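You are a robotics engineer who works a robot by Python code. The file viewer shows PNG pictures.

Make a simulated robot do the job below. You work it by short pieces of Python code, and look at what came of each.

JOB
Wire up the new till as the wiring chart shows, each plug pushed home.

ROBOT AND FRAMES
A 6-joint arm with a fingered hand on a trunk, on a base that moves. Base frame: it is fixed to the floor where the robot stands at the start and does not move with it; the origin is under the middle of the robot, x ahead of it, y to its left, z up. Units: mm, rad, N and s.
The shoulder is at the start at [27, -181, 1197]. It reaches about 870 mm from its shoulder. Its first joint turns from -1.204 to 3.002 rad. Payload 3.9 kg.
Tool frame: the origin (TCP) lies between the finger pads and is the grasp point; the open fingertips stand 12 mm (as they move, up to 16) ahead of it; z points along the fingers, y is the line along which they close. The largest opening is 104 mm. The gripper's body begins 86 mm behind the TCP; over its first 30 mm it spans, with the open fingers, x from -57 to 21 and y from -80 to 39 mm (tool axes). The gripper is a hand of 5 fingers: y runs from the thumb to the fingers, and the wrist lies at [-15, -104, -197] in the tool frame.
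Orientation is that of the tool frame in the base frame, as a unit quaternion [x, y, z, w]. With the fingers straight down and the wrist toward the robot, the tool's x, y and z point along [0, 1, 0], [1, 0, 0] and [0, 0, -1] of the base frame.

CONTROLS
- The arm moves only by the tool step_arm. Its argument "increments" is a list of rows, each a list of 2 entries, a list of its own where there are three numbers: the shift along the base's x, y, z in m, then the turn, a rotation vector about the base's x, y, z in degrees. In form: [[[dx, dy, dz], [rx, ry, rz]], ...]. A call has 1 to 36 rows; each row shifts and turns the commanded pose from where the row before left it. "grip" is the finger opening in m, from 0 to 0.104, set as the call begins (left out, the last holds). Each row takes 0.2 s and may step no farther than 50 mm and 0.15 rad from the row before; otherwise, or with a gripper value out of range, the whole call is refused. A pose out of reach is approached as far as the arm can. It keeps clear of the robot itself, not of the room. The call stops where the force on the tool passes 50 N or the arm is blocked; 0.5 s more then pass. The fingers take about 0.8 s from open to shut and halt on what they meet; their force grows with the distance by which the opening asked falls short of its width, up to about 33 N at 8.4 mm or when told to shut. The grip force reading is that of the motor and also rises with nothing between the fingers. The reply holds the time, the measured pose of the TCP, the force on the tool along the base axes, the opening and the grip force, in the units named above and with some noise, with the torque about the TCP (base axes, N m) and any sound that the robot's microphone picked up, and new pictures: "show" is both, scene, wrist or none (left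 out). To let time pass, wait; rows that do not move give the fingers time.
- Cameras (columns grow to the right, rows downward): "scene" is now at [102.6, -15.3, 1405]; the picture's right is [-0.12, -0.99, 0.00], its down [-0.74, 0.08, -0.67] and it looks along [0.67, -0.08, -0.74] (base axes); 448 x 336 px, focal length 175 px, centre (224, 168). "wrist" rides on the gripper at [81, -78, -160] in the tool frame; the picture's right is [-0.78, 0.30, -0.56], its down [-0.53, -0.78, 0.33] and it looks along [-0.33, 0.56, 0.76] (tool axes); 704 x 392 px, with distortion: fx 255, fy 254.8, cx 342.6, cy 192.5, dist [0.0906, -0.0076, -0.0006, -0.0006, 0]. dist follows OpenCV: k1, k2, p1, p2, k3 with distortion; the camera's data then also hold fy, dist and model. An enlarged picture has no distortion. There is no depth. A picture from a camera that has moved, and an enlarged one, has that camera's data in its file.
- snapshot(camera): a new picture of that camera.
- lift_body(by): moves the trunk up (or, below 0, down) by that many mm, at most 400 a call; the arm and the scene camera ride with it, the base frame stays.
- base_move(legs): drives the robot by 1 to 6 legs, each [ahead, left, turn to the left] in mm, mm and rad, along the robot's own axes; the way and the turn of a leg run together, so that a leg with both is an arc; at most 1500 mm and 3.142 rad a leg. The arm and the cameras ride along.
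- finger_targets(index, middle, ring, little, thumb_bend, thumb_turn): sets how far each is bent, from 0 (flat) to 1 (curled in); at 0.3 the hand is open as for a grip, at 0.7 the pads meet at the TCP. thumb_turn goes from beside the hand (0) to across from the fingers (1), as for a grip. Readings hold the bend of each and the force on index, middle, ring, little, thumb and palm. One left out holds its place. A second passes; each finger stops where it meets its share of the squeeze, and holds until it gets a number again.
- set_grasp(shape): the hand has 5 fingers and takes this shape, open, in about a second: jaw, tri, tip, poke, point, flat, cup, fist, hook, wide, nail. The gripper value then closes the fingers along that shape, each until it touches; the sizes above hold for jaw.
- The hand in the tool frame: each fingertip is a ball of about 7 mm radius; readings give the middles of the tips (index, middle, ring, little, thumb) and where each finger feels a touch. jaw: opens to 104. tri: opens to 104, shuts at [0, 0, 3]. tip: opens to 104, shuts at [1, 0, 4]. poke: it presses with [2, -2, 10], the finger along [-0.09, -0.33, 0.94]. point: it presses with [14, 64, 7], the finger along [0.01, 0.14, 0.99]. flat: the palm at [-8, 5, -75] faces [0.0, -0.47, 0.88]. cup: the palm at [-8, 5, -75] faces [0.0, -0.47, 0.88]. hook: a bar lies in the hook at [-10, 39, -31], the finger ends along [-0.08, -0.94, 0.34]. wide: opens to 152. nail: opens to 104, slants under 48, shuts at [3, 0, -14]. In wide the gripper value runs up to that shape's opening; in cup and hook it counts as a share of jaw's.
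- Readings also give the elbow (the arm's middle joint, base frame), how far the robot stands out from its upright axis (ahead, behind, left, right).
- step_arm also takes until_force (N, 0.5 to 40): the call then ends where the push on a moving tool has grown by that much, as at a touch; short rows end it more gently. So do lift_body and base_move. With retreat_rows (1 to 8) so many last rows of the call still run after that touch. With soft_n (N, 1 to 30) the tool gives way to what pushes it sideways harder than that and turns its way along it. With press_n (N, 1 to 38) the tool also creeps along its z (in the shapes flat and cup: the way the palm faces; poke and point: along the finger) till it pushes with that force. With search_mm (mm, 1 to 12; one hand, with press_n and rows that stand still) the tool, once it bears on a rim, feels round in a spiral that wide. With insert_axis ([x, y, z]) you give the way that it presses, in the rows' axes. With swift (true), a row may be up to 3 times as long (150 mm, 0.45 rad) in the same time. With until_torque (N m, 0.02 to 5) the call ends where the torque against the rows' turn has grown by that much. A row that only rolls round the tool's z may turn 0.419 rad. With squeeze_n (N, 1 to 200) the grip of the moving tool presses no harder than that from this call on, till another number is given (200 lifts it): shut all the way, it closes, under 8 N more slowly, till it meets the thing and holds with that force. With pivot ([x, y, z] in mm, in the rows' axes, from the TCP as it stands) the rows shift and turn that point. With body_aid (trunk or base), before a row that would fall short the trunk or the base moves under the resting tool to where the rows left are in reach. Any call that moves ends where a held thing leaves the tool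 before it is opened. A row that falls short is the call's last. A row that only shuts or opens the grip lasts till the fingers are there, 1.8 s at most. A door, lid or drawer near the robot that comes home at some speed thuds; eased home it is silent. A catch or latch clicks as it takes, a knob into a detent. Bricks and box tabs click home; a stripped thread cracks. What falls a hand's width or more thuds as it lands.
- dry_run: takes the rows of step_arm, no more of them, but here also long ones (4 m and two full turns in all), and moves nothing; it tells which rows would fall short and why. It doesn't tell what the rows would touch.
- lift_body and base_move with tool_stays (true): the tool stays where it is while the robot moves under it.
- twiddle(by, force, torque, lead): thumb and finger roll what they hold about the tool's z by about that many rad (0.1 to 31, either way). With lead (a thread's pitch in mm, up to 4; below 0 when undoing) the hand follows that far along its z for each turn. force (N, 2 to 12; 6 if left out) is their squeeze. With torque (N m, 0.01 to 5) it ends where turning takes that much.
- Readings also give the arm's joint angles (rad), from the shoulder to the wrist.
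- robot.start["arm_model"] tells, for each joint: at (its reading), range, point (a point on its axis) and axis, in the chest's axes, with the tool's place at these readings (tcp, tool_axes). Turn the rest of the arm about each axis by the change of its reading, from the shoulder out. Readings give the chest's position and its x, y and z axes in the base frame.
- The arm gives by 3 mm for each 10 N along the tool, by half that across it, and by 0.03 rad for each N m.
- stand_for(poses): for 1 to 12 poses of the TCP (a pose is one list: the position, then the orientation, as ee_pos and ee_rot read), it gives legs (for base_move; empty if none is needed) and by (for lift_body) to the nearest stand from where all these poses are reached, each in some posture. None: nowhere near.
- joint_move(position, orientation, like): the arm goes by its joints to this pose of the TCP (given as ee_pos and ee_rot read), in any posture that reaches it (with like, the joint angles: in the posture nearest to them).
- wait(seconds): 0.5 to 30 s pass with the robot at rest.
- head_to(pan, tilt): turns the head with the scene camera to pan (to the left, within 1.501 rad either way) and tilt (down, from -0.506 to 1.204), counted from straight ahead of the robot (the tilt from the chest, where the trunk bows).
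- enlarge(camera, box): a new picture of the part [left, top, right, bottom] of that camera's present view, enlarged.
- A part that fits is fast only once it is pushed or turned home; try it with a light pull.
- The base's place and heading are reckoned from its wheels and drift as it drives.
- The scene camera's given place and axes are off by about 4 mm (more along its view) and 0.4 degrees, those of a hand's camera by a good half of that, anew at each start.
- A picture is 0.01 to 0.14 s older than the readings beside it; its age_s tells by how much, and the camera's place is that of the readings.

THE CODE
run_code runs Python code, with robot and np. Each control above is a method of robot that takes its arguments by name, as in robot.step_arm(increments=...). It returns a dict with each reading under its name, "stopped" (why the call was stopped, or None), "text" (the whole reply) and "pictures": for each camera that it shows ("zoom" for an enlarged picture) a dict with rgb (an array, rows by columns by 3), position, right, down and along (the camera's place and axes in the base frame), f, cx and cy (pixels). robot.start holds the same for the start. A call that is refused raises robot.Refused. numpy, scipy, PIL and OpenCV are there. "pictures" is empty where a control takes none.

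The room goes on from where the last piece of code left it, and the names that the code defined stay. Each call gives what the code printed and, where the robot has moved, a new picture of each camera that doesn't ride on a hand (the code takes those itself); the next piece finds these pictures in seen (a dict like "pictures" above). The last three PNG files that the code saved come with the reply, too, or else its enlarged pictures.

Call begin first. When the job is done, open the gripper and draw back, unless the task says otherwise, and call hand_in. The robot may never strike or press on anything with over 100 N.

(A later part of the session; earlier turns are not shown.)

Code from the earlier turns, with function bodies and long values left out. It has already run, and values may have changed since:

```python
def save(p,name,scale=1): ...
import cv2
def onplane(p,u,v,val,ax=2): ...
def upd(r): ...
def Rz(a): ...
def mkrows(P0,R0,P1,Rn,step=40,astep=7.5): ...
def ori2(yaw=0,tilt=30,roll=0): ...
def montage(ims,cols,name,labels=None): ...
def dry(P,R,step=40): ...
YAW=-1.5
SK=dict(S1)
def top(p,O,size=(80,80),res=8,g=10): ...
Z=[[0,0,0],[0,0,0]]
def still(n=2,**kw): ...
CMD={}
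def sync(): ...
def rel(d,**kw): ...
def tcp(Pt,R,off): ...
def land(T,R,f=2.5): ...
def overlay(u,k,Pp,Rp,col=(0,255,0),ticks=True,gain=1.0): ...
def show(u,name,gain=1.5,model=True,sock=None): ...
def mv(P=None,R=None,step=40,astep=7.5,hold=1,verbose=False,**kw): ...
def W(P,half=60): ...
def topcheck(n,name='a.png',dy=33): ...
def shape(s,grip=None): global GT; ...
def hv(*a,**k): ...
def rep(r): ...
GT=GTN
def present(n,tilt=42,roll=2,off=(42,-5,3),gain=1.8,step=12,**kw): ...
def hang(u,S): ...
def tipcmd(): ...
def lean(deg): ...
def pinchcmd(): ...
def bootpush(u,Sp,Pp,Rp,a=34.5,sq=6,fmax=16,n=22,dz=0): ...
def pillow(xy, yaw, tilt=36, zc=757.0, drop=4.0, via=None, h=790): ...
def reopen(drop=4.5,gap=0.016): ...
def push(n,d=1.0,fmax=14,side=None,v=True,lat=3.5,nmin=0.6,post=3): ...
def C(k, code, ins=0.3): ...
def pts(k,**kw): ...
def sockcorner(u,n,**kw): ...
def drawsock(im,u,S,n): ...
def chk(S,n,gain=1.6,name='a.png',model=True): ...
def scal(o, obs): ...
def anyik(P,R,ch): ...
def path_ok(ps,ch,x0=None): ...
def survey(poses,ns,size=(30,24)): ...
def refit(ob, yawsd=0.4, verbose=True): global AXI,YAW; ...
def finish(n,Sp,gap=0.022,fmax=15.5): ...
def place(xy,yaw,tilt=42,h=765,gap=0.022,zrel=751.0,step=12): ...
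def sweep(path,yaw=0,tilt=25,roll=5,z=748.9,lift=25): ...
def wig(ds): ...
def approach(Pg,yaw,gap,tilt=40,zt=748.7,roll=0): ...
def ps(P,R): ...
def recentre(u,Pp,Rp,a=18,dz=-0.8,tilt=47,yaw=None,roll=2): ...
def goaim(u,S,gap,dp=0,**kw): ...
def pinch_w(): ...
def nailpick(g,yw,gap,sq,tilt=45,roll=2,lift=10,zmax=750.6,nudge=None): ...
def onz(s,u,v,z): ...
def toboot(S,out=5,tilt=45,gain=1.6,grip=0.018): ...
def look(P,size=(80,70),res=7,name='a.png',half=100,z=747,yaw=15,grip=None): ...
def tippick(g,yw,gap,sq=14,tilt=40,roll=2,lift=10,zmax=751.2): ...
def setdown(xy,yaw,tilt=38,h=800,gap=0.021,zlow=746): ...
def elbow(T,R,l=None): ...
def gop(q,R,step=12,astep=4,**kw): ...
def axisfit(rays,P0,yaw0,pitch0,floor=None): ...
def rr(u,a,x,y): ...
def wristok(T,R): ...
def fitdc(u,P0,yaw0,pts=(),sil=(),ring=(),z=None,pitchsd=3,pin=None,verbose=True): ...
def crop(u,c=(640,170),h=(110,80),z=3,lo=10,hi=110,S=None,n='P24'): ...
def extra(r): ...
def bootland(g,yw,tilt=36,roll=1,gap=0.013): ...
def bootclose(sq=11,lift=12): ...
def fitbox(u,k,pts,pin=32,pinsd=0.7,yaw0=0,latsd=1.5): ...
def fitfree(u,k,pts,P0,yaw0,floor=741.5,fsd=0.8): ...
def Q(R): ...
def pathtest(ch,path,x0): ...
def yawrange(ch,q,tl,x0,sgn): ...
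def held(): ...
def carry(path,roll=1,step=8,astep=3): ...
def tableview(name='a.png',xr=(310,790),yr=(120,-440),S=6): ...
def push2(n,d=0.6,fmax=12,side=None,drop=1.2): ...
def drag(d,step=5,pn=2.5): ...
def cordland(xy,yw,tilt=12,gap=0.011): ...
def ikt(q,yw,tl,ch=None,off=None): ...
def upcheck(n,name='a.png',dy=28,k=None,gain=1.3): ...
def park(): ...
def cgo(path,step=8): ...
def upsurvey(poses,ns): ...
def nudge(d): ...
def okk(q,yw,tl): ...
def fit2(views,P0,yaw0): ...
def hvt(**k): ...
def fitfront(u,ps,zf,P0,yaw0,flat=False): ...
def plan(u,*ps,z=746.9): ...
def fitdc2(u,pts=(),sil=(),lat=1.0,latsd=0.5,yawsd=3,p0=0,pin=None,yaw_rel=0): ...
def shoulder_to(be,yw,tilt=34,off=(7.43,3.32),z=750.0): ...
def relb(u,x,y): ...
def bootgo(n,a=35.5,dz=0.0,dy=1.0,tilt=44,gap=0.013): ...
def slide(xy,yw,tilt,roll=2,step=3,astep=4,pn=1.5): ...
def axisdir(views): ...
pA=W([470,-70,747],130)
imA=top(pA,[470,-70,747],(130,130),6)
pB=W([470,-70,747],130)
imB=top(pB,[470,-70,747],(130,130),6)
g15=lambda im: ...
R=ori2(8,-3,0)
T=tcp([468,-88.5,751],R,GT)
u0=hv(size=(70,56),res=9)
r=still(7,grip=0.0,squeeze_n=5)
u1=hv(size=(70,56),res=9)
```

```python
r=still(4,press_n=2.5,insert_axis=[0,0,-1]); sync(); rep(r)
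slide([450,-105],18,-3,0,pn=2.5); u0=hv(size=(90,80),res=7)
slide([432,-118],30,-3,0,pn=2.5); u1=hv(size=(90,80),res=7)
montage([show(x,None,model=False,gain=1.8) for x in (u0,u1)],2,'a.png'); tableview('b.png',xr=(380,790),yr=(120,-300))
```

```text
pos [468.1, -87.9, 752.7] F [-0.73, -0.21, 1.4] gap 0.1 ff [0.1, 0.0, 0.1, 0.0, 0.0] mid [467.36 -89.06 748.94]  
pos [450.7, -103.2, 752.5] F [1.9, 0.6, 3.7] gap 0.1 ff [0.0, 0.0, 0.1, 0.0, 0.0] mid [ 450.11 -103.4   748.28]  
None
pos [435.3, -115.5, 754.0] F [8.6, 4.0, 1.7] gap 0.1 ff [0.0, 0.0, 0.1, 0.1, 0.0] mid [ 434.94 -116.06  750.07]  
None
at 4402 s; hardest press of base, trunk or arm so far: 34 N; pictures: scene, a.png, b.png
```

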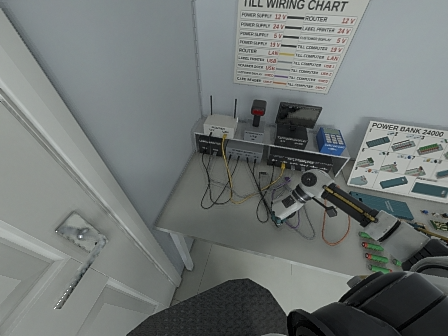

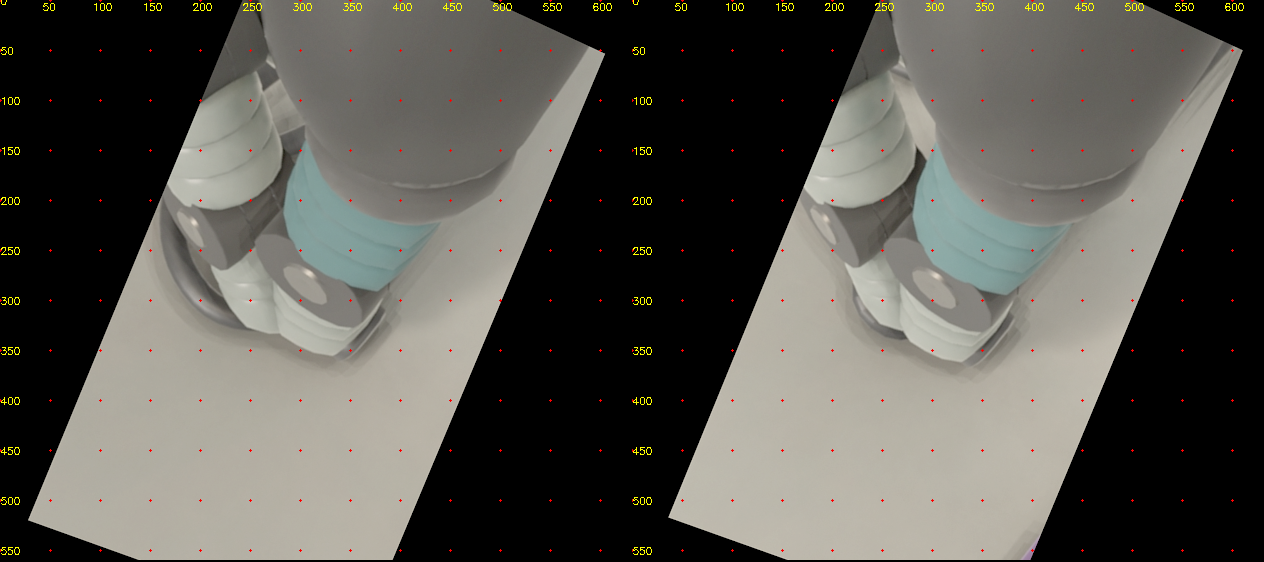

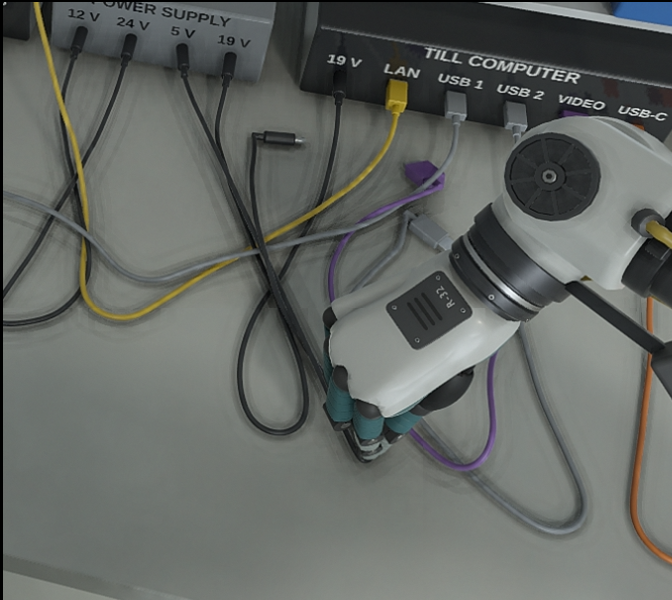

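```python
slide([446,-110],30,-3,0,pn=2.0)
r=rel([0,0,12],step=2); r=rel([0,0,60],step=15,grip=0.03)
R=ori2(15,12,0); mv(tcp([600,-30,860],R,GT),R,step=30); shape('nail',0.05)
u=topcheck('S5',None); montage([overlay(u,None,SK['S5'],Rz(YAW),gain=1.9,ticks=False),overlay(u,'dc',SK['S5'],Rz(YAW),gain=1.9,ticks=False)],2,'a.png'); tableview('b.png',xr=(380,790),yr=(120,-300))
```

```text
pos [442.4, -112.5, 754.6] F [-0.9, -0.6, 0.6] gap 0.1 ff [0.0, 0.0, 0.0, 0.1, 0.1] mid [ 441.38 -112.97  750.55]  
None
at 4415 s; hardest press of base, trunk or arm so far: 34 N; pictures: scene, a.png, b.png
```

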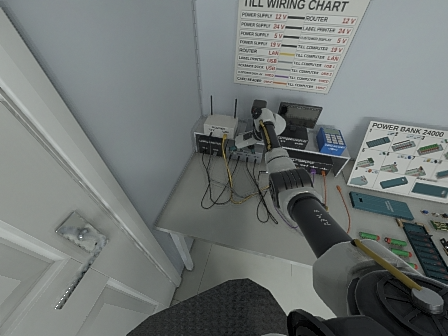

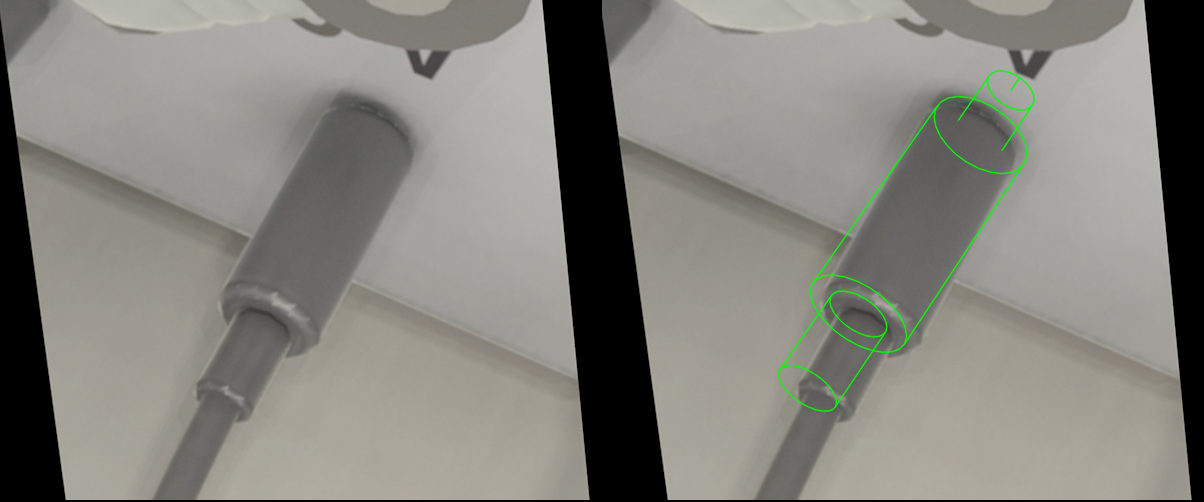

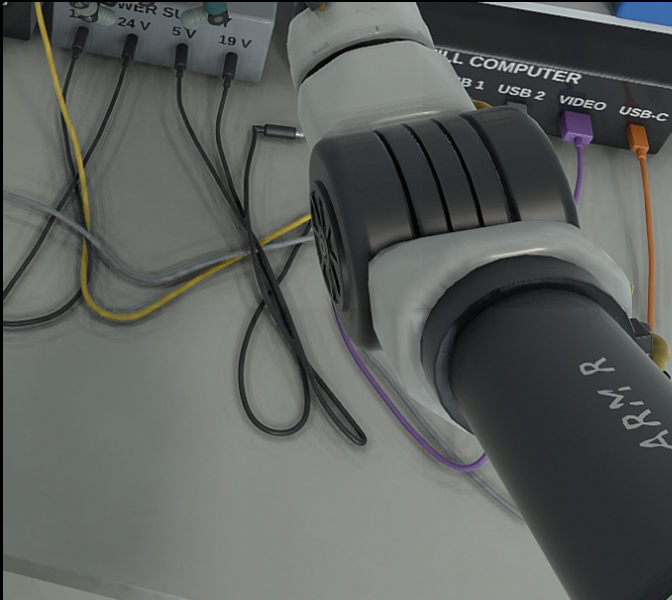

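```python
mv(tcp([690,0,850],CMD['R'],GT),step=15); shape('tip',0.018)
R=ori2(-85,16,1); r=mv(tcp([695,-35,830],R,GT),R,step=15,astep=7); r=mv(tcp([697,-35,790],R,GT),R,step=10)
uA=hv(size=(90,70),res=10,at=np.array([702,-42,748.]),half=90); show(uA,'a.png',model=False,gain=1.9)
```

```text
at 4425 s; hardest press of base, trunk or arm so far: 34 N; pictures: scene, a.png
```

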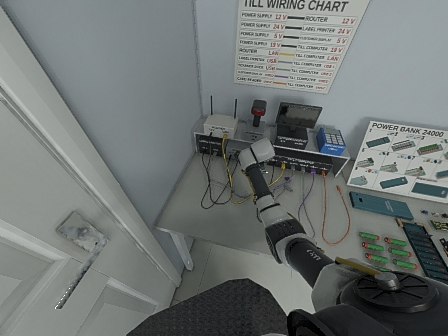

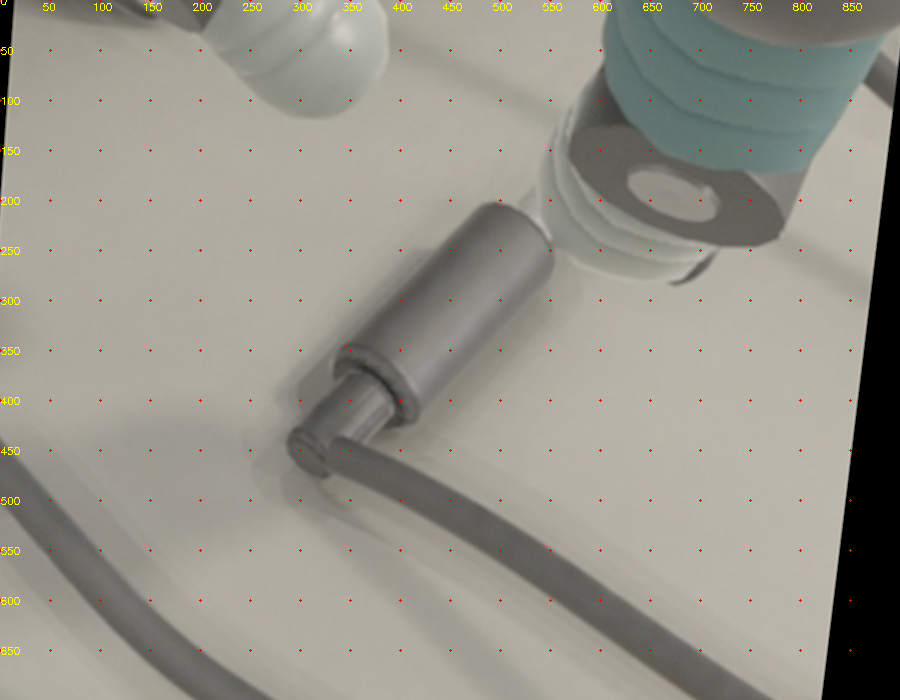

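```python
X=plan(uA,(310,453),(377,386),(514,243)); yw=np.degrees(np.arctan2(*(X[2]-X[0])[1::-1])); g=X[1]+(X[2]-X[1])/np.linalg.norm(X[2]-X[1])*7+Rz(yw)@[0,1.0,0]; print(g); Y=plan(uA,(720,690),(340,452),z=749)
R=ori2(yw+3,17,1); T=tcp([g[0],g[1],749.5],R,GT); print(dry(T,R))
r=mv(T+[0,0,30],R,step=3,astep=3,until_force=2); r=mv(T+[0,0,22],R,step=3,until_force=2); rep(r)
r=mv(T+[0,0,-4],R,step=2.5,until_force=2); rep(r); u0=hv(size=(60,44),res=10); ims=[u0]
if pinch_w()[2]<753:
    r=still(3,press_n=2.5,insert_axis=[0,0,-1]); rep(r)
    r=still(7,grip=0.0,squeeze_n=8,press_n=2,insert_axis=[0,0,-1]); rep(r); ims.append(hv(size=(60,44),res=10)); sync()
    if held():
        slide([706,-46],-45,17,1); ims.append(hv(size=(60,44),res=10))
montage([show(x,None,model=False,gain=1.8) for x in ims],3,'a.png')
```

```text
[[704.9, -23.9, 746.9], [705.2, -34.5, 746.9], [706.5, -58.5, 746.9]] yaw -87.2 len 34.7
[706.61 -41.45 746.9 ]
[[657.9, -25.0, 749.0], [701.5, -24.6, 749.0]] yaw 0.6 len 43.6
every row is in reach
pos [706.0, -41.2, 773.7] F [-0.1, -0.1, 0.7] gap 15.9 ff [0.0, 0.0, 0.0, 0.1, 0.0] mid [705.5  -42.4  770.11]  
pos [706.5, -41.4, 754.0] F [-1.3, 0.2, -0.2] gap 16.0 ff [0.0, 0.1, 0.0, 0.0, 0.4] mid [706.   -42.6  750.41] touch: [-, -, -, -, [4.4, -20.2, 11.9]] ["stopped in row 10: the force on the tool changed by as much as was asked; the commanded pose now lies on the row's line, as far along as the tool got"]
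pos [706.9, -41.1, 753.7] F [-0.27, 0.11, 1.22] gap 16.5 ff [0.1, 0.0, 0.0, 0.0, 4.0] mid [706.23 -42.62 750.36] touch: [-, -, -, -, [2.9, -20.6, 12.0]] 
pos [706.1, -41.3, 753.5] F [-0.17, -0.02, 1.75] gap 5.2 ff [7.1, 0.0, 0.0, 0.0, 7.4] mid [705.38 -42.   750.07] touch: [[2.3, 3.8, 5.4], -, -, -, [-0.2, -6.2, 4.9]] 
pos [706.3, -44.6, 753.0] F [0.2, -0.5, 2.9] gap 3.2 ff [4.1, 0.0, 0.0, 0.0, 4.0] mid [705.22 -46.57 749.56] touch: [[2.3, 4.5, 6.7], -, -, -, [0.2, -5.9, 5.3]] 
None
at 4438 s; hardest press of base, trunk or arm so far: 34 N; pictures: scene, a.png
```

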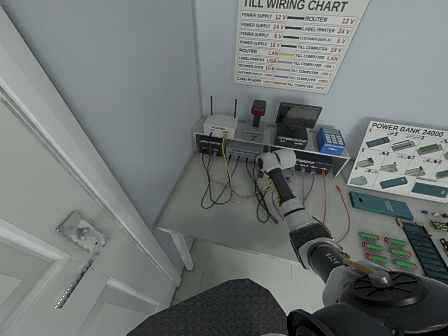

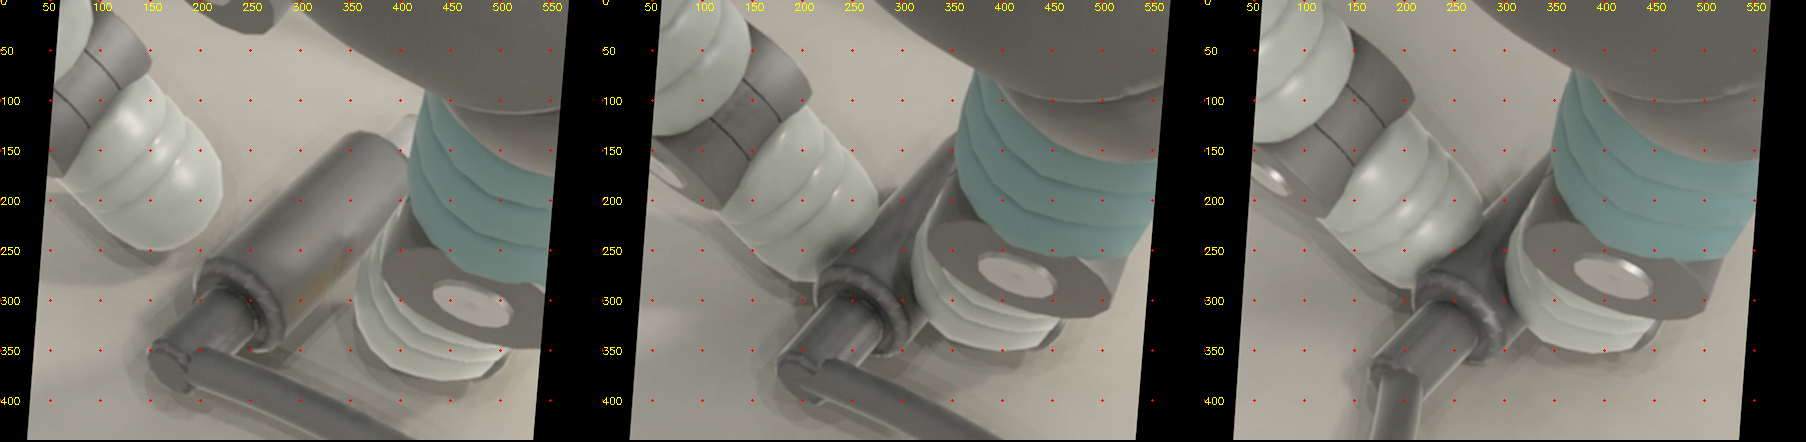

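```python
slide([710,-46],-22,17,1); slide([714,-45],-5,17,1); u0=hv(size=(60,44),res=10)
r=still(6,grip=0.014); sync(); u1=hv(size=(60,44),res=10); rep(r)
r=rel([0,0,26],step=3); uA=hv(size=(80,64),res=11,at=np.array([712,-45,748.]),half=80)
montage([show(x,None,model=False,gain=1.8) for x in (u0,u1)],2,'b.png'); show(uA,'a.png',model=False,gain=1.9)
```

```text
pos [709.7, -45.2, 753.5] F [-0.8, 0.2, 1.4] gap 6.1 ff [4.2, 0.0, 0.0, 0.0, 4.1] mid [709.25 -46.68 749.6 ] touch: [[1.9, 4.1, 4.9], -, -, -, [-0.2, -6.0, 4.8]] 
None
pos [712.7, -46.2, 753.3] F [0.2, -0.6, 2.6] gap 5.2 ff [4.1, 0.0, 0.1, 0.1, 4.2] mid [713.08 -47.47 749.77] touch: [[1.7, 3.9, 5.7], -, -, -, [0.4, -6.3, 5.0]] 
None
pos [714.1, -46.0, 753.3] F [-0.1, -0.14, 0.36] gap 13.8 ff [0.0, 0.0, 0.0, 0.0, 0.0] mid [714.75 -45.74 750.02]
at 4447 s; hardest press of base, trunk or arm so far: 34 N; pictures: scene, b.png, a.png
```

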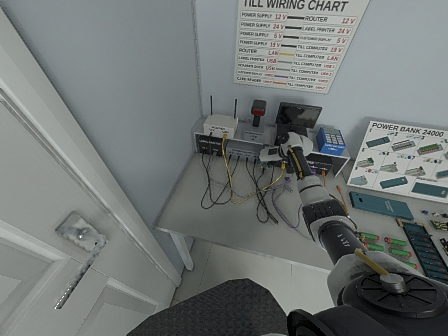

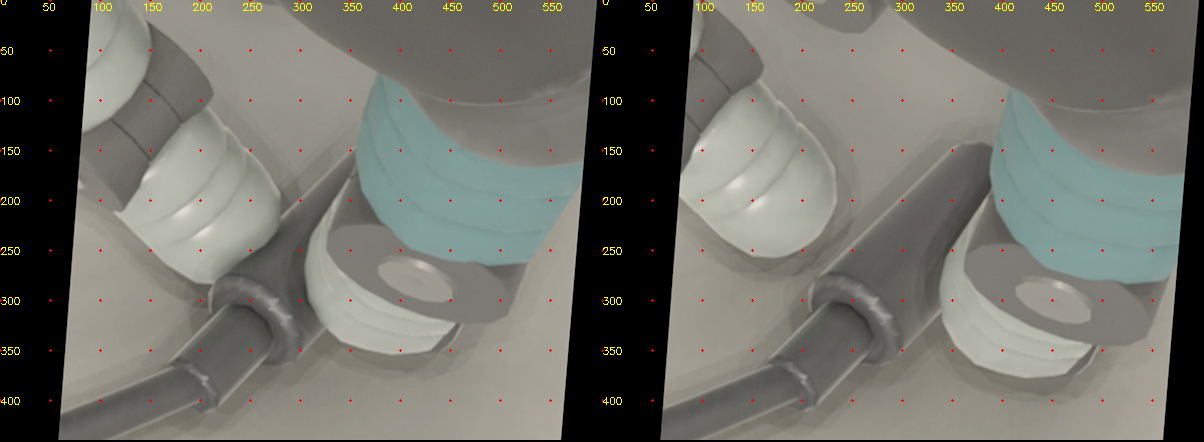

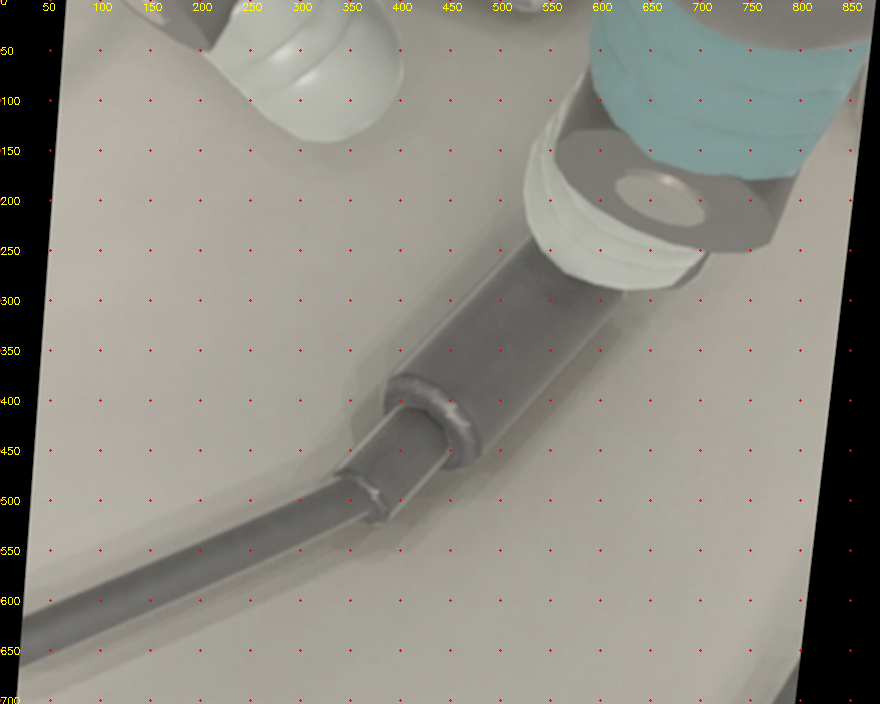

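```python
X=plan(uA,(362,496),(433,421),(560,290)); yw=np.degrees(np.arctan2(*(X[2]-X[0])[1::-1])); g=X[0]+Rz(yw)@[7.4,2.5,0]; print(yw,g)
mv(tcp([700,-45,810],ori2(yw,34,1),GT),ori2(yw,34,1),step=8,astep=4); shape('nail',0.013)
R=ori2(yw,34,1.5); T=tcp([g[0],g[1],749.5],R,GT); r=mv(T+[0,0,40],R,step=8); r=mv(T+[0,0,14],R,step=3,until_force=2); rep(r)
uB=hv(size=(70,56),res=12,at=np.array([712,-46,747.])); show(uB,'a.png',model=False,gain=1.9)
```

```text
[[694.8, -46.8, 746.9], [705.2, -48.0, 746.9], [725.2, -50.7, 746.9]] yaw -7.4 len 30.7
-7.354852544036194 [702.41 -45.23 746.9 ]
pos [711.8, -45.1, 752.5] F [-1.0, -0.4, -0.1] gap 13.6 ff [0.1, 0.0, 0.1, 0.0, 0.0] mid [701.58 -44.12 762.46]
at 4457 s; hardest press of base, trunk or arm so far: 34 N; pictures: scene, a.png
```

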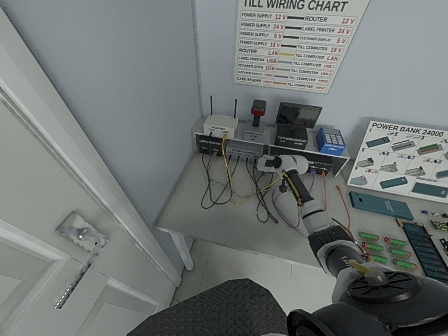

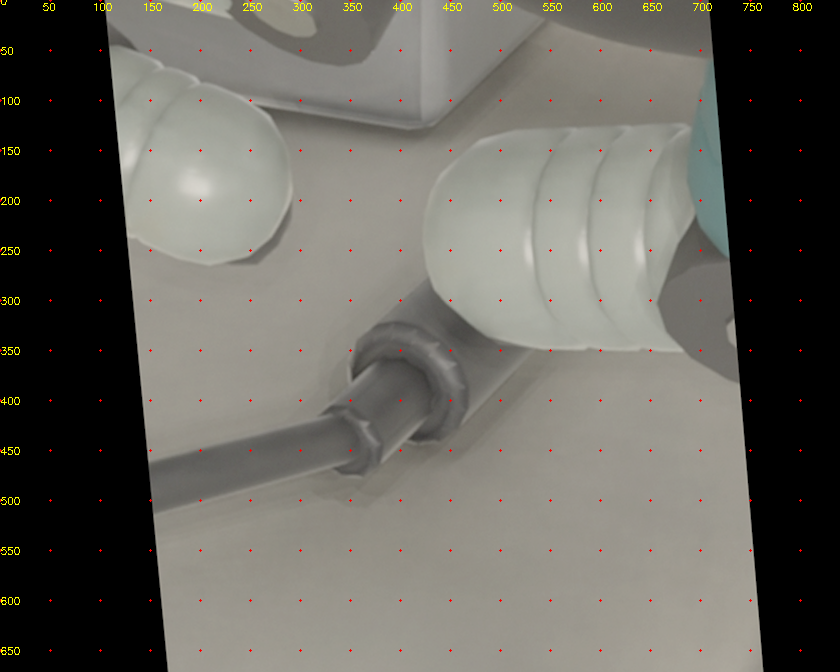

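```python
X=plan(uB,(349,441),(408,381)); g=X[0]+Rz(yw)@[7.4,2.8,0]; e=(g-pinch_w())[:2]; print(g,e)
T=CMD['P']+np.r_[e,0]; mv(T,step=2,until_force=2); T[2]-=pinch_w()[2]-749.5; land(T,CMD['R'])
r=still(6,press_n=3,insert_axis=[0,0,-1]); rep(r); sync(); u=hvt(); im=show(u,None,model=False,gain=1.7)
cv2.drawMarker(im,(372,385),(255,0,255),cv2.MARKER_CROSS,16); save(dict(rgb=im),'a.png')
```

```text
[[694.0, -46.8, 746.9], [704.5, -47.7, 746.9]] yaw -5.3 len 10.5
[701.75 -44.93 746.9 ] [-0.03 -1.01]
landed [-0.19 -0.11 -1.89] tips [704.47 -32.05 748.76] [699.97 -59.4  748.32]
pos [712.1, -46.3, 737.2] F [-0.14, 0.65, 2.66] gap 13.7 ff [0.6, 0.0, 0.0, 0.0, 2.4] mid [702.08 -46.08 748.31] touch: [[7.2, 9.1, -7.7], -, -, -, [7.6, -9.9, -8.0]]
at 4462 s; hardest press of base, trunk or arm so far: 34 N; pictures: scene, a.png
```

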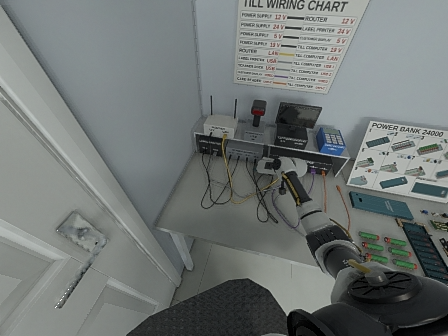

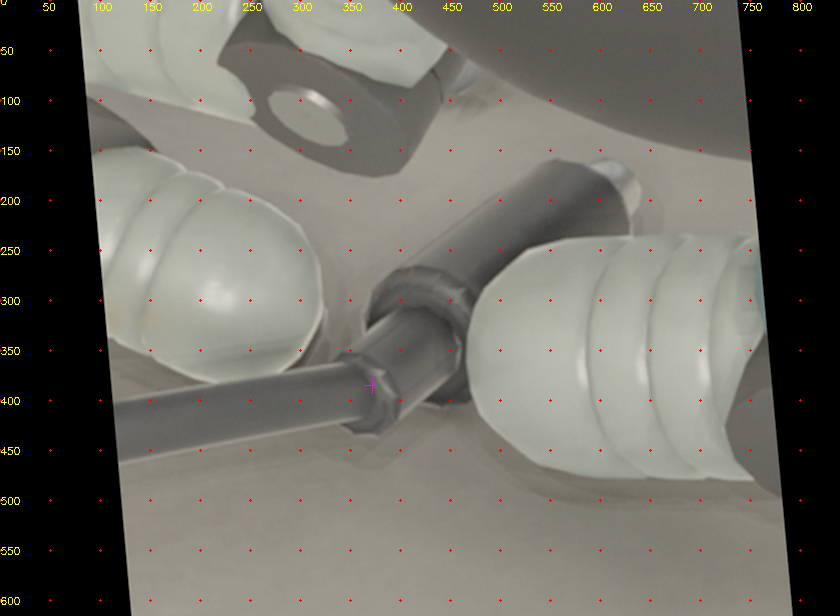

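```python
d,yh=relb(u,360,394)
def nudge2(sh):
    rel([0,0,3.5],step=1.5); rel(np.r_[sh[:2],0],step=1.5); r=still(8,press_n=3,insert_axis=[0,0,-1]); rep(r); sync(); u=hvt(); im=show(u,None,model=False,gain=1.7)
    cv2.drawMarker(im,(372,385),(255,0,255),cv2.MARKER_CROSS,16); save(dict(rgb=im),'a.png'); return u
u=nudge2(Rz(yh)@[-1.1,0,0])
```

```text
hand yaw -7.2 boot end rel pinch [-8.6 -2.6 -2.5]
pos [712.7, -46.4, 738.1] F [0.0, -0.32, 2.01] gap 13.0 ff [0.6, 0.0, 0.0, 0.0, 2.5] mid [702.51 -45.49 747.91] touch: [[6.3, 9.7, -5.4], -, -, -, [7.7, -9.2, -8.1]]
at 4466 s; hardest press of base, trunk or arm so far: 34 N; pictures: scene, a.png
```

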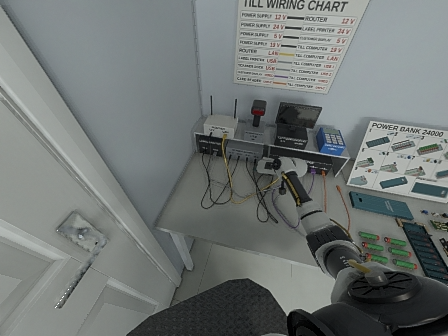

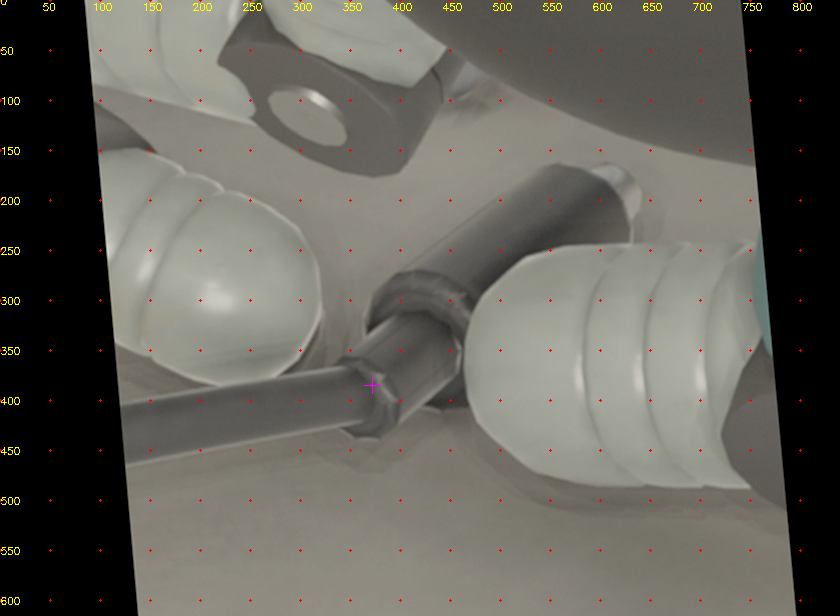

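```python
def nudge2(sh,lift=6):
    G0=pinch_w(); rel([0,0,lift],step=2); still(2)
    for k in range(2):
        e=G0[:2]+sh[:2]-pinch_w()[:2]
        if np.linalg.norm(e)>0.3: rel(np.r_[e,0],step=1.5,hold=2)
    print('hover',pinch_w()-G0)
    r=rel([0,0,-lift-3],step=1.5,until_force=2); r=still(6,press_n=3,insert_axis=[0,0,-1]); rep(r); sync(); print('moved',pinch_w()-G0); u=hvt(); im=show(u,None,model=False,gain=1.7)
    cv2.drawMarker(im,(372,385),(255,0,255),cv2.MARKER_CROSS,16); save(dict(rgb=im),'a.png'); return u
u=nudge2(Rz(yh)@[-1.3,0,0])
```

```text
hover [0.56 1.03 4.79]
pos [712.4, -44.8, 736.7] F [0.37, -0.01, 2.67] gap 13.4 ff [1.2, 0.0, 0.0, 0.0, 2.4] mid [702.7  -43.67 746.95] touch: [[7.1, 9.1, -6.5], -, -, -, [7.8, -8.6, -7.7]] 
moved [ 0.09  1.82 -1.06]
at 4473 s; hardest press of base, trunk or arm so far: 34 N; pictures: scene, a.png
```

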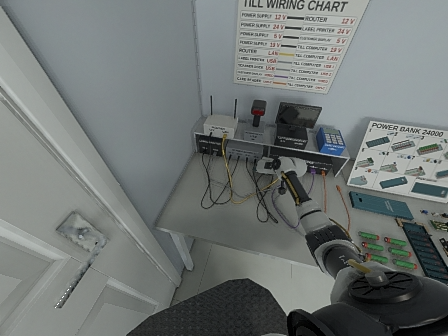

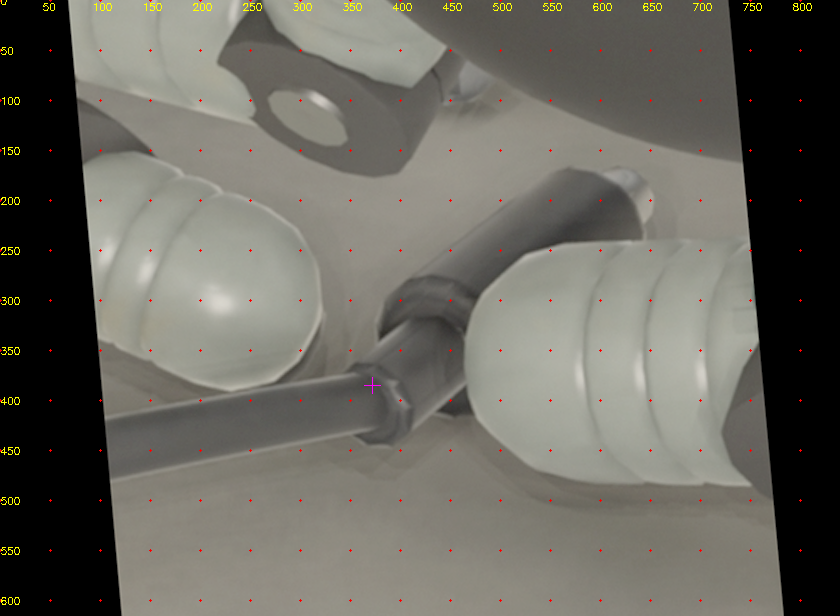

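```python
d,yh=relb(u,374,404); sh=Rz(yh)@np.array([d[0]+7.43,d[1]+3.1,0]); print(sh)
def nudge3(sh,lift=8):
    G0=pinch_w(); tgt=G0[:2]+sh[:2]; rel([0,0,lift],step=3); rel(np.r_[sh[:2]/np.linalg.norm(sh[:2])*5,0],step=3,hold=2)
    for k in range(4):
        e=tgt-pinch_w()[:2]
        if np.linalg.norm(e)<0.45: break
        P=CMD['P']+np.r_[e,0]*(0.8 if k==0 else 0.7); upd(robot.step_arm(increments=mkrows(CMD['P'],CMD['R'],P,CMD['R'],3,5)+[Z,Z])); CMD['P']=P; print(k,pinch_w()-G0)
    r=rel([0,0,-lift-3],step=1.5,until_force=2); print('landed',pinch_w()-G0); r=still(6,press_n=3,insert_axis=[0,0,-1]); rep(r); sync(); print('moved',pinch_w()-G0); u=hvt(); im=show(u,None,model=False,gain=1.7)
    cv2.drawMarker(im,(372,385),(255,0,255),cv2.MARKER_CROSS,16); save(dict(rgb=im),'a.png'); return u
u=nudge3(sh)
```

```text
hand yaw -7.2 boot end rel pinch [-9.4 -4.8 -0.7]
[-2.22 -1.46  0.  ]
0 [-2.16 -2.73  8.61]
1 [-1.76 -1.73  8.61]
2 [-1.76 -1.73  8.61]
3 [-1.76 -1.73  8.61]
landed [-2.63 -0.76  1.63]
pos [709.0, -45.8, 738.1] F [-0.39, -0.43, 2.59] gap 13.4 ff [0.0, 0.0, 0.0, 0.0, 3.0] mid [698.27 -44.45 748.49] touch: [-, -, -, -, [8.6, -8.6, -8.2]] 
moved [-3.28 -0.92  1.52]
at 4482 s; hardest press of base, trunk or arm so far: 34 N; pictures: scene, a.png
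```

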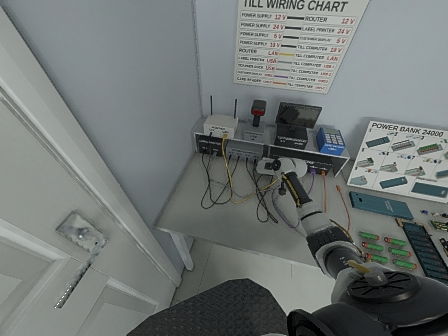

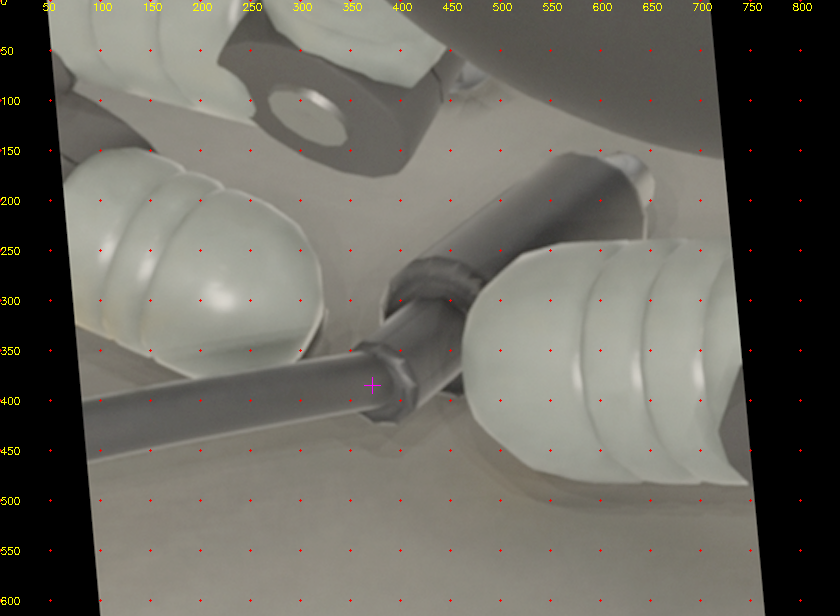

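```python
r=still(7,grip=0.0,squeeze_n=10,press_n=3,insert_axis=[0,0,-1]); rep(r); u3=hvt()
sync(); r=rel([0,0,12],step=3); rep(r); u4=hvt()
montage([show(x,None,model=False,gain=1.7) for x in (u3,u4)],2,'a.png')
```

```text
pos [708.7, -44.2, 737.7] F [0.03, 0.73, 2.96] gap 2.5 ff [10.5, 0.0, 0.0, 0.1, 8.0] mid [697.56 -46.12 748.01] touch: [[1.2, 1.3, -7.9], -, -, -, [0.4, -5.4, -8.8]] 
pos [709.1, -46.3, 750.3] F [-0.4, 0.2, 0.2] gap 2.2 ff [3.5, 0.0, 0.0, 0.0, 3.8] mid [697.61 -47.87 760.3 ] touch: [[2.0, 1.4, -9.6], -, -, -, [1.2, -4.5, -10.3]]
at 4486 s; hardest press of base, trunk or arm so far: 34 N; pictures: scene, a.png
```

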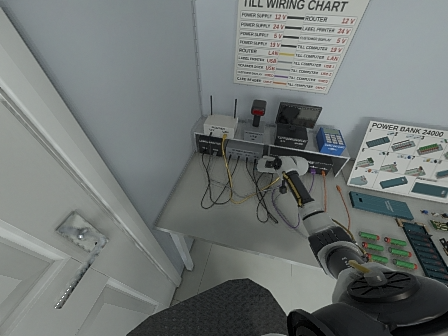

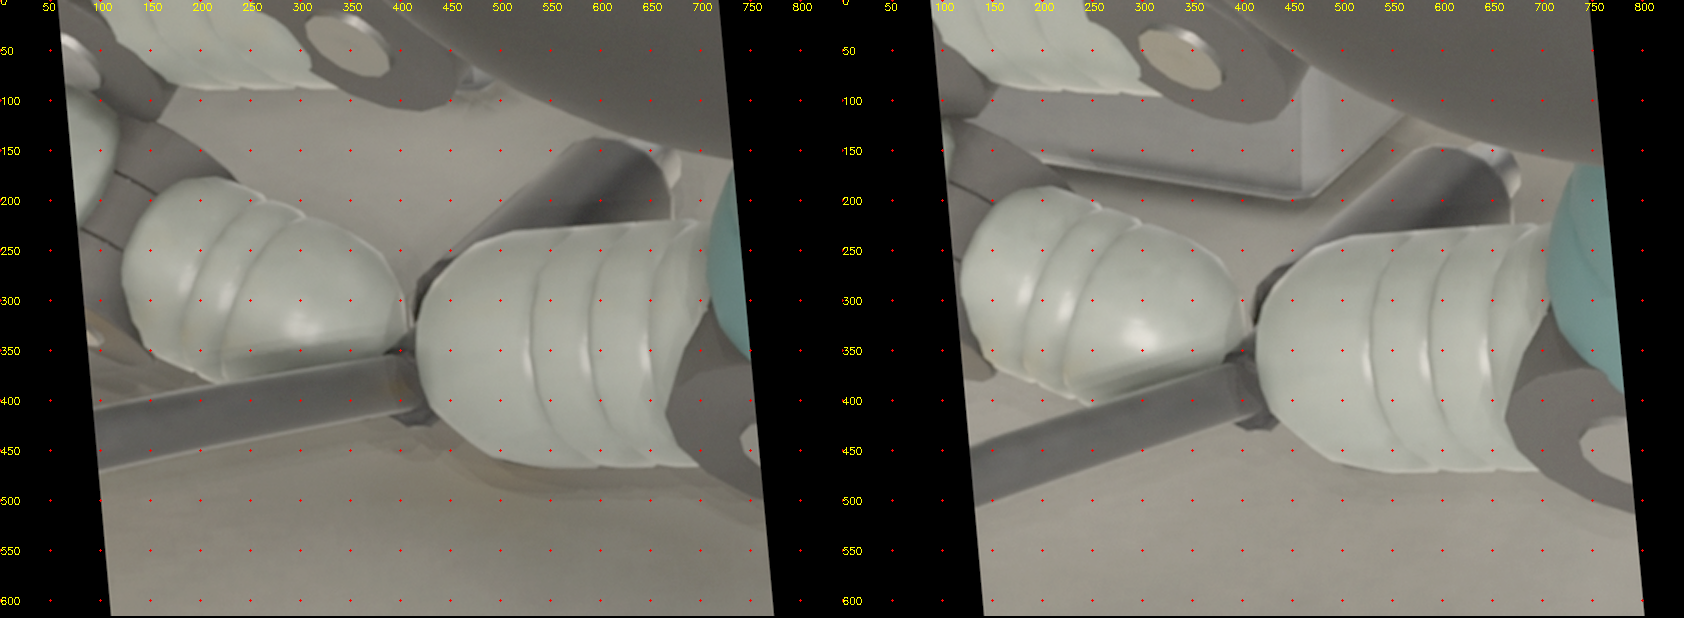

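```python
r=rel([0,0,-16],step=2,until_force=2); r=still(6,grip=0.013); r=still(5,press_n=3,insert_axis=[0,0,-1]); rep(r); sync()
u=hvt(); im=show(u,None,model=False,gain=1.7); cv2.drawMarker(im,(372,385),(255,0,255),cv2.MARKER_CROSS,16); save(dict(rgb=im),'a.png')
```

```text
pos [709.2, -44.8, 737.6] F [-0.21, 0.83, 2.44] gap 13.5 ff [1.9, 0.0, 0.0, 0.1, 1.9] mid [699.79 -43.62 747.61] touch: [[6.7, 10.3, -7.1], -, -, -, [7.8, -9.2, -7.8]]
at 4492 s; hardest press of base, trunk or arm so far: 34 N; pictures: scene, a.png
```

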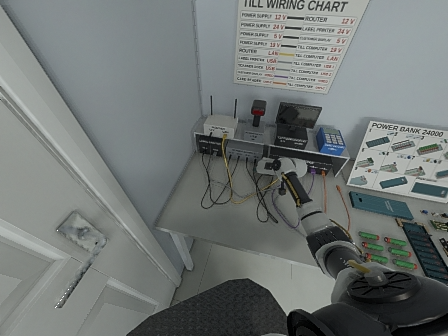

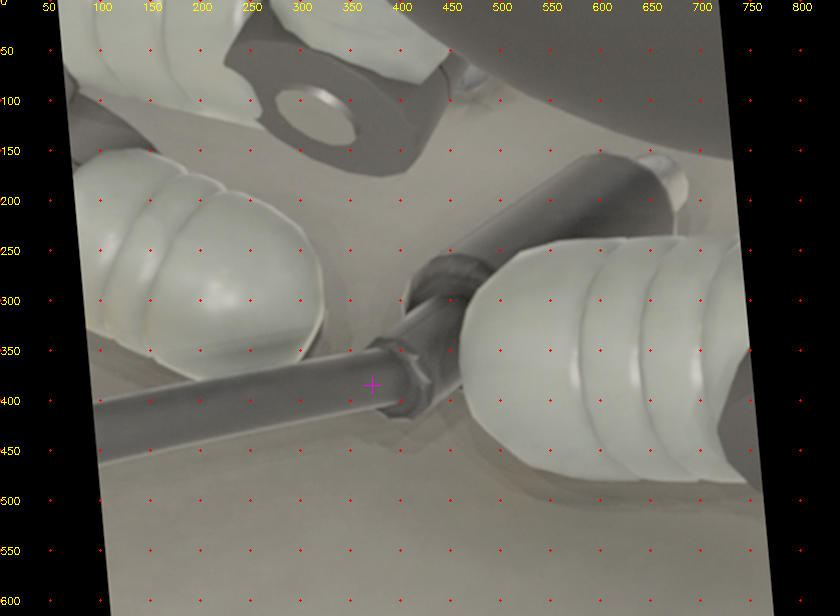

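```python
sh=onplane(u,395,377,746.9)-onplane(u,362,395,746.9); print(sh); u=nudge3(sh)
```

```text
[ 3.35 -1.09  0.  ]
0 [ 4.34 -0.29  6.38]
1 [ 4.34 -0.59  6.48]
2 [ 2.24 -1.89  6.18]
3 [ 2.44 -1.49  5.98]
landed [2.82 0.28 2.35]
pos [712.3, -44.7, 738.8] F [0.02, 0.37, 2.51] gap 13.0 ff [2.2, 0.0, 0.0, 0.0, 2.2] mid [702.72 -43.59 749.43] touch: [[7.7, 10.4, -6.6], -, -, -, [7.8, -8.8, -7.4]] 
moved [3.1 0.2 1.9]
at 4501 s; hardest press of base, trunk or arm so far: 34 N; pictures: scene, a.png
```

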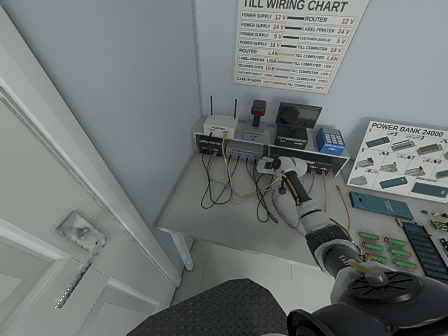

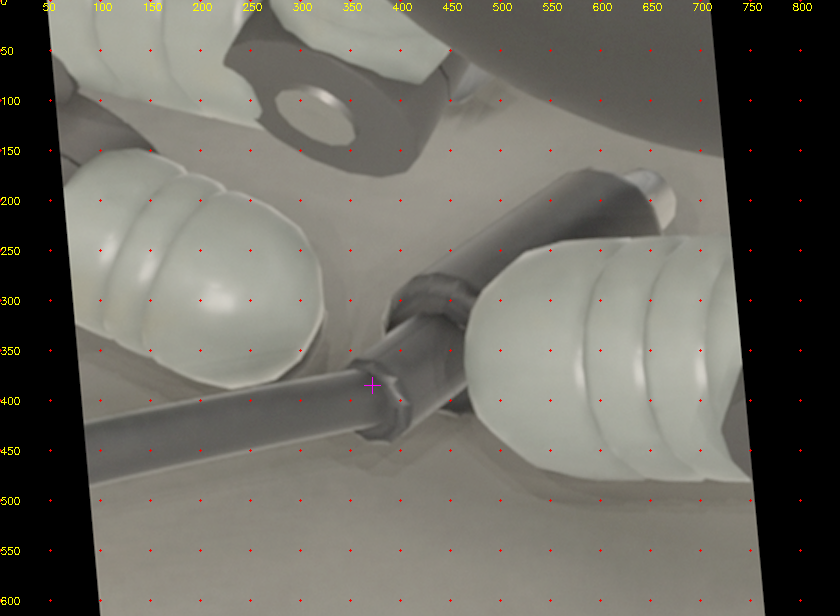

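```python
r=still(7,grip=0.0,squeeze_n=10,press_n=3,insert_axis=[0,0,-1]); rep(r); u3=hvt()
sync(); r=rel([0,0,12],step=3); rep(r); u4=hvt()
montage([show(x,None,model=False,gain=1.7) for x in (u3,u4)],2,'a.png')
```

```text
pos [714.2, -45.3, 736.8] F [0.2, 0.97, 3.23] gap 6.8 ff [9.8, 0.0, 0.0, 0.0, 9.4] mid [703.33 -45.53 747.07] touch: [[0.0, 4.2, -7.6], -, -, -, [-0.6, -6.7, -8.8]] 
pos [714.0, -46.0, 748.7] F [0.0, 0.3, -0.2] gap 5.8 ff [4.4, 0.1, 0.0, 0.1, 4.3] mid [703.93 -47.22 758.3 ] touch: [[-1.3, 4.6, -8.6], -, -, -, [-0.8, -7.3, -8.3]]
at 4505 s; hardest press of base, trunk or arm so far: 34 N; pictures: scene, a.png
```

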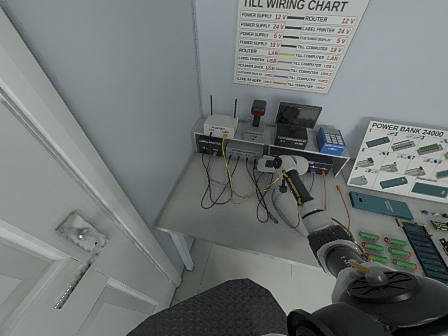

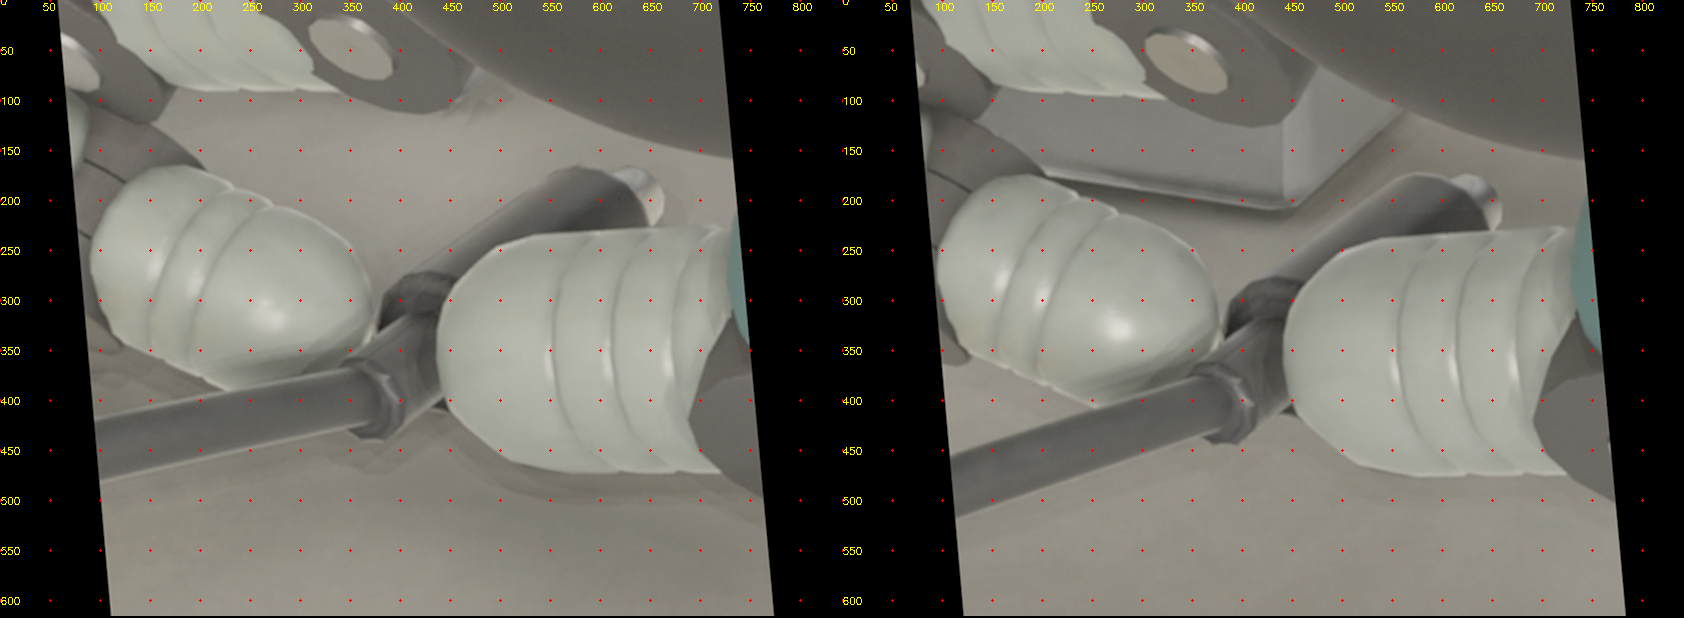

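```python
for i in range(5):
    r=upd(robot.wait(seconds=1.5)); print(r['finger_gap'],r['finger forces'][0],r['finger forces'][4])
u4=hvt(); show(u4,'a.png',model=False,gain=1.7)
```

```text
5.8 4.3 4.3
5.8 4.3 4.3
5.8 4.3 4.4
5.8 4.3 4.2
5.8 4.4 4.3
at 4513 s; hardest press of base, trunk or arm so far: 34 N; pictures: scene, a.png
```

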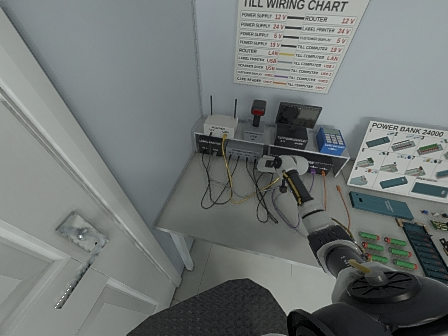

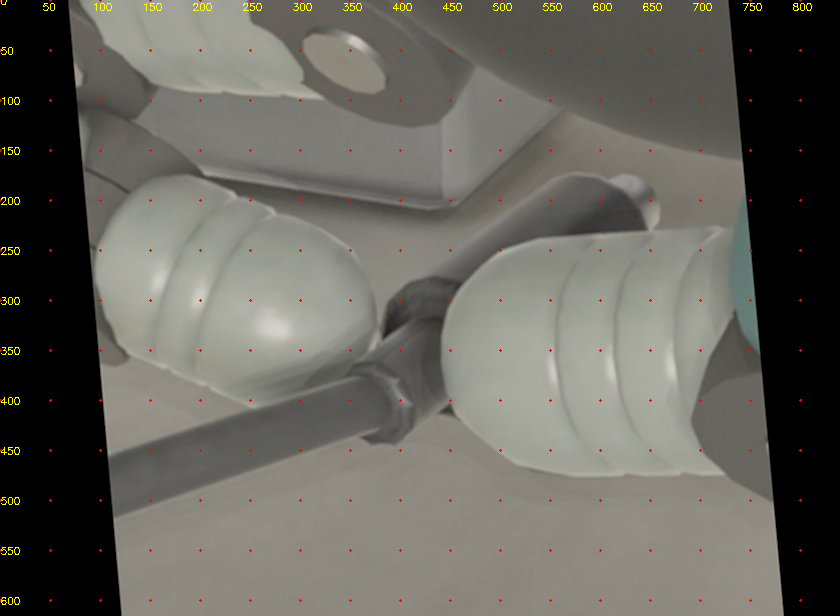

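```python
r=rel([0,0,-16],step=2,until_force=2); r=still(6,grip=0.013); r=still(5,press_n=3,insert_axis=[0,0,-1]); rep(r); sync()
u=hvt(); im=show(u,None,model=False,gain=1.7); cv2.drawMarker(im,(372,385),(255,0,255),cv2.MARKER_CROSS,16); save(dict(rgb=im),'a.png')
```

```text
pos [713.8, -44.3, 738.4] F [0.3, -0.22, 2.77] gap 13.1 ff [2.2, 0.0, 0.0, 0.1, 2.1] mid [704.13 -43.21 748.42] touch: [[7.7, 8.8, -6.3], -, -, -, [7.7, -10.2, -7.7]]
at 4519 s; hardest press of base, trunk or arm so far: 34 N; pictures: scene, a.png
```

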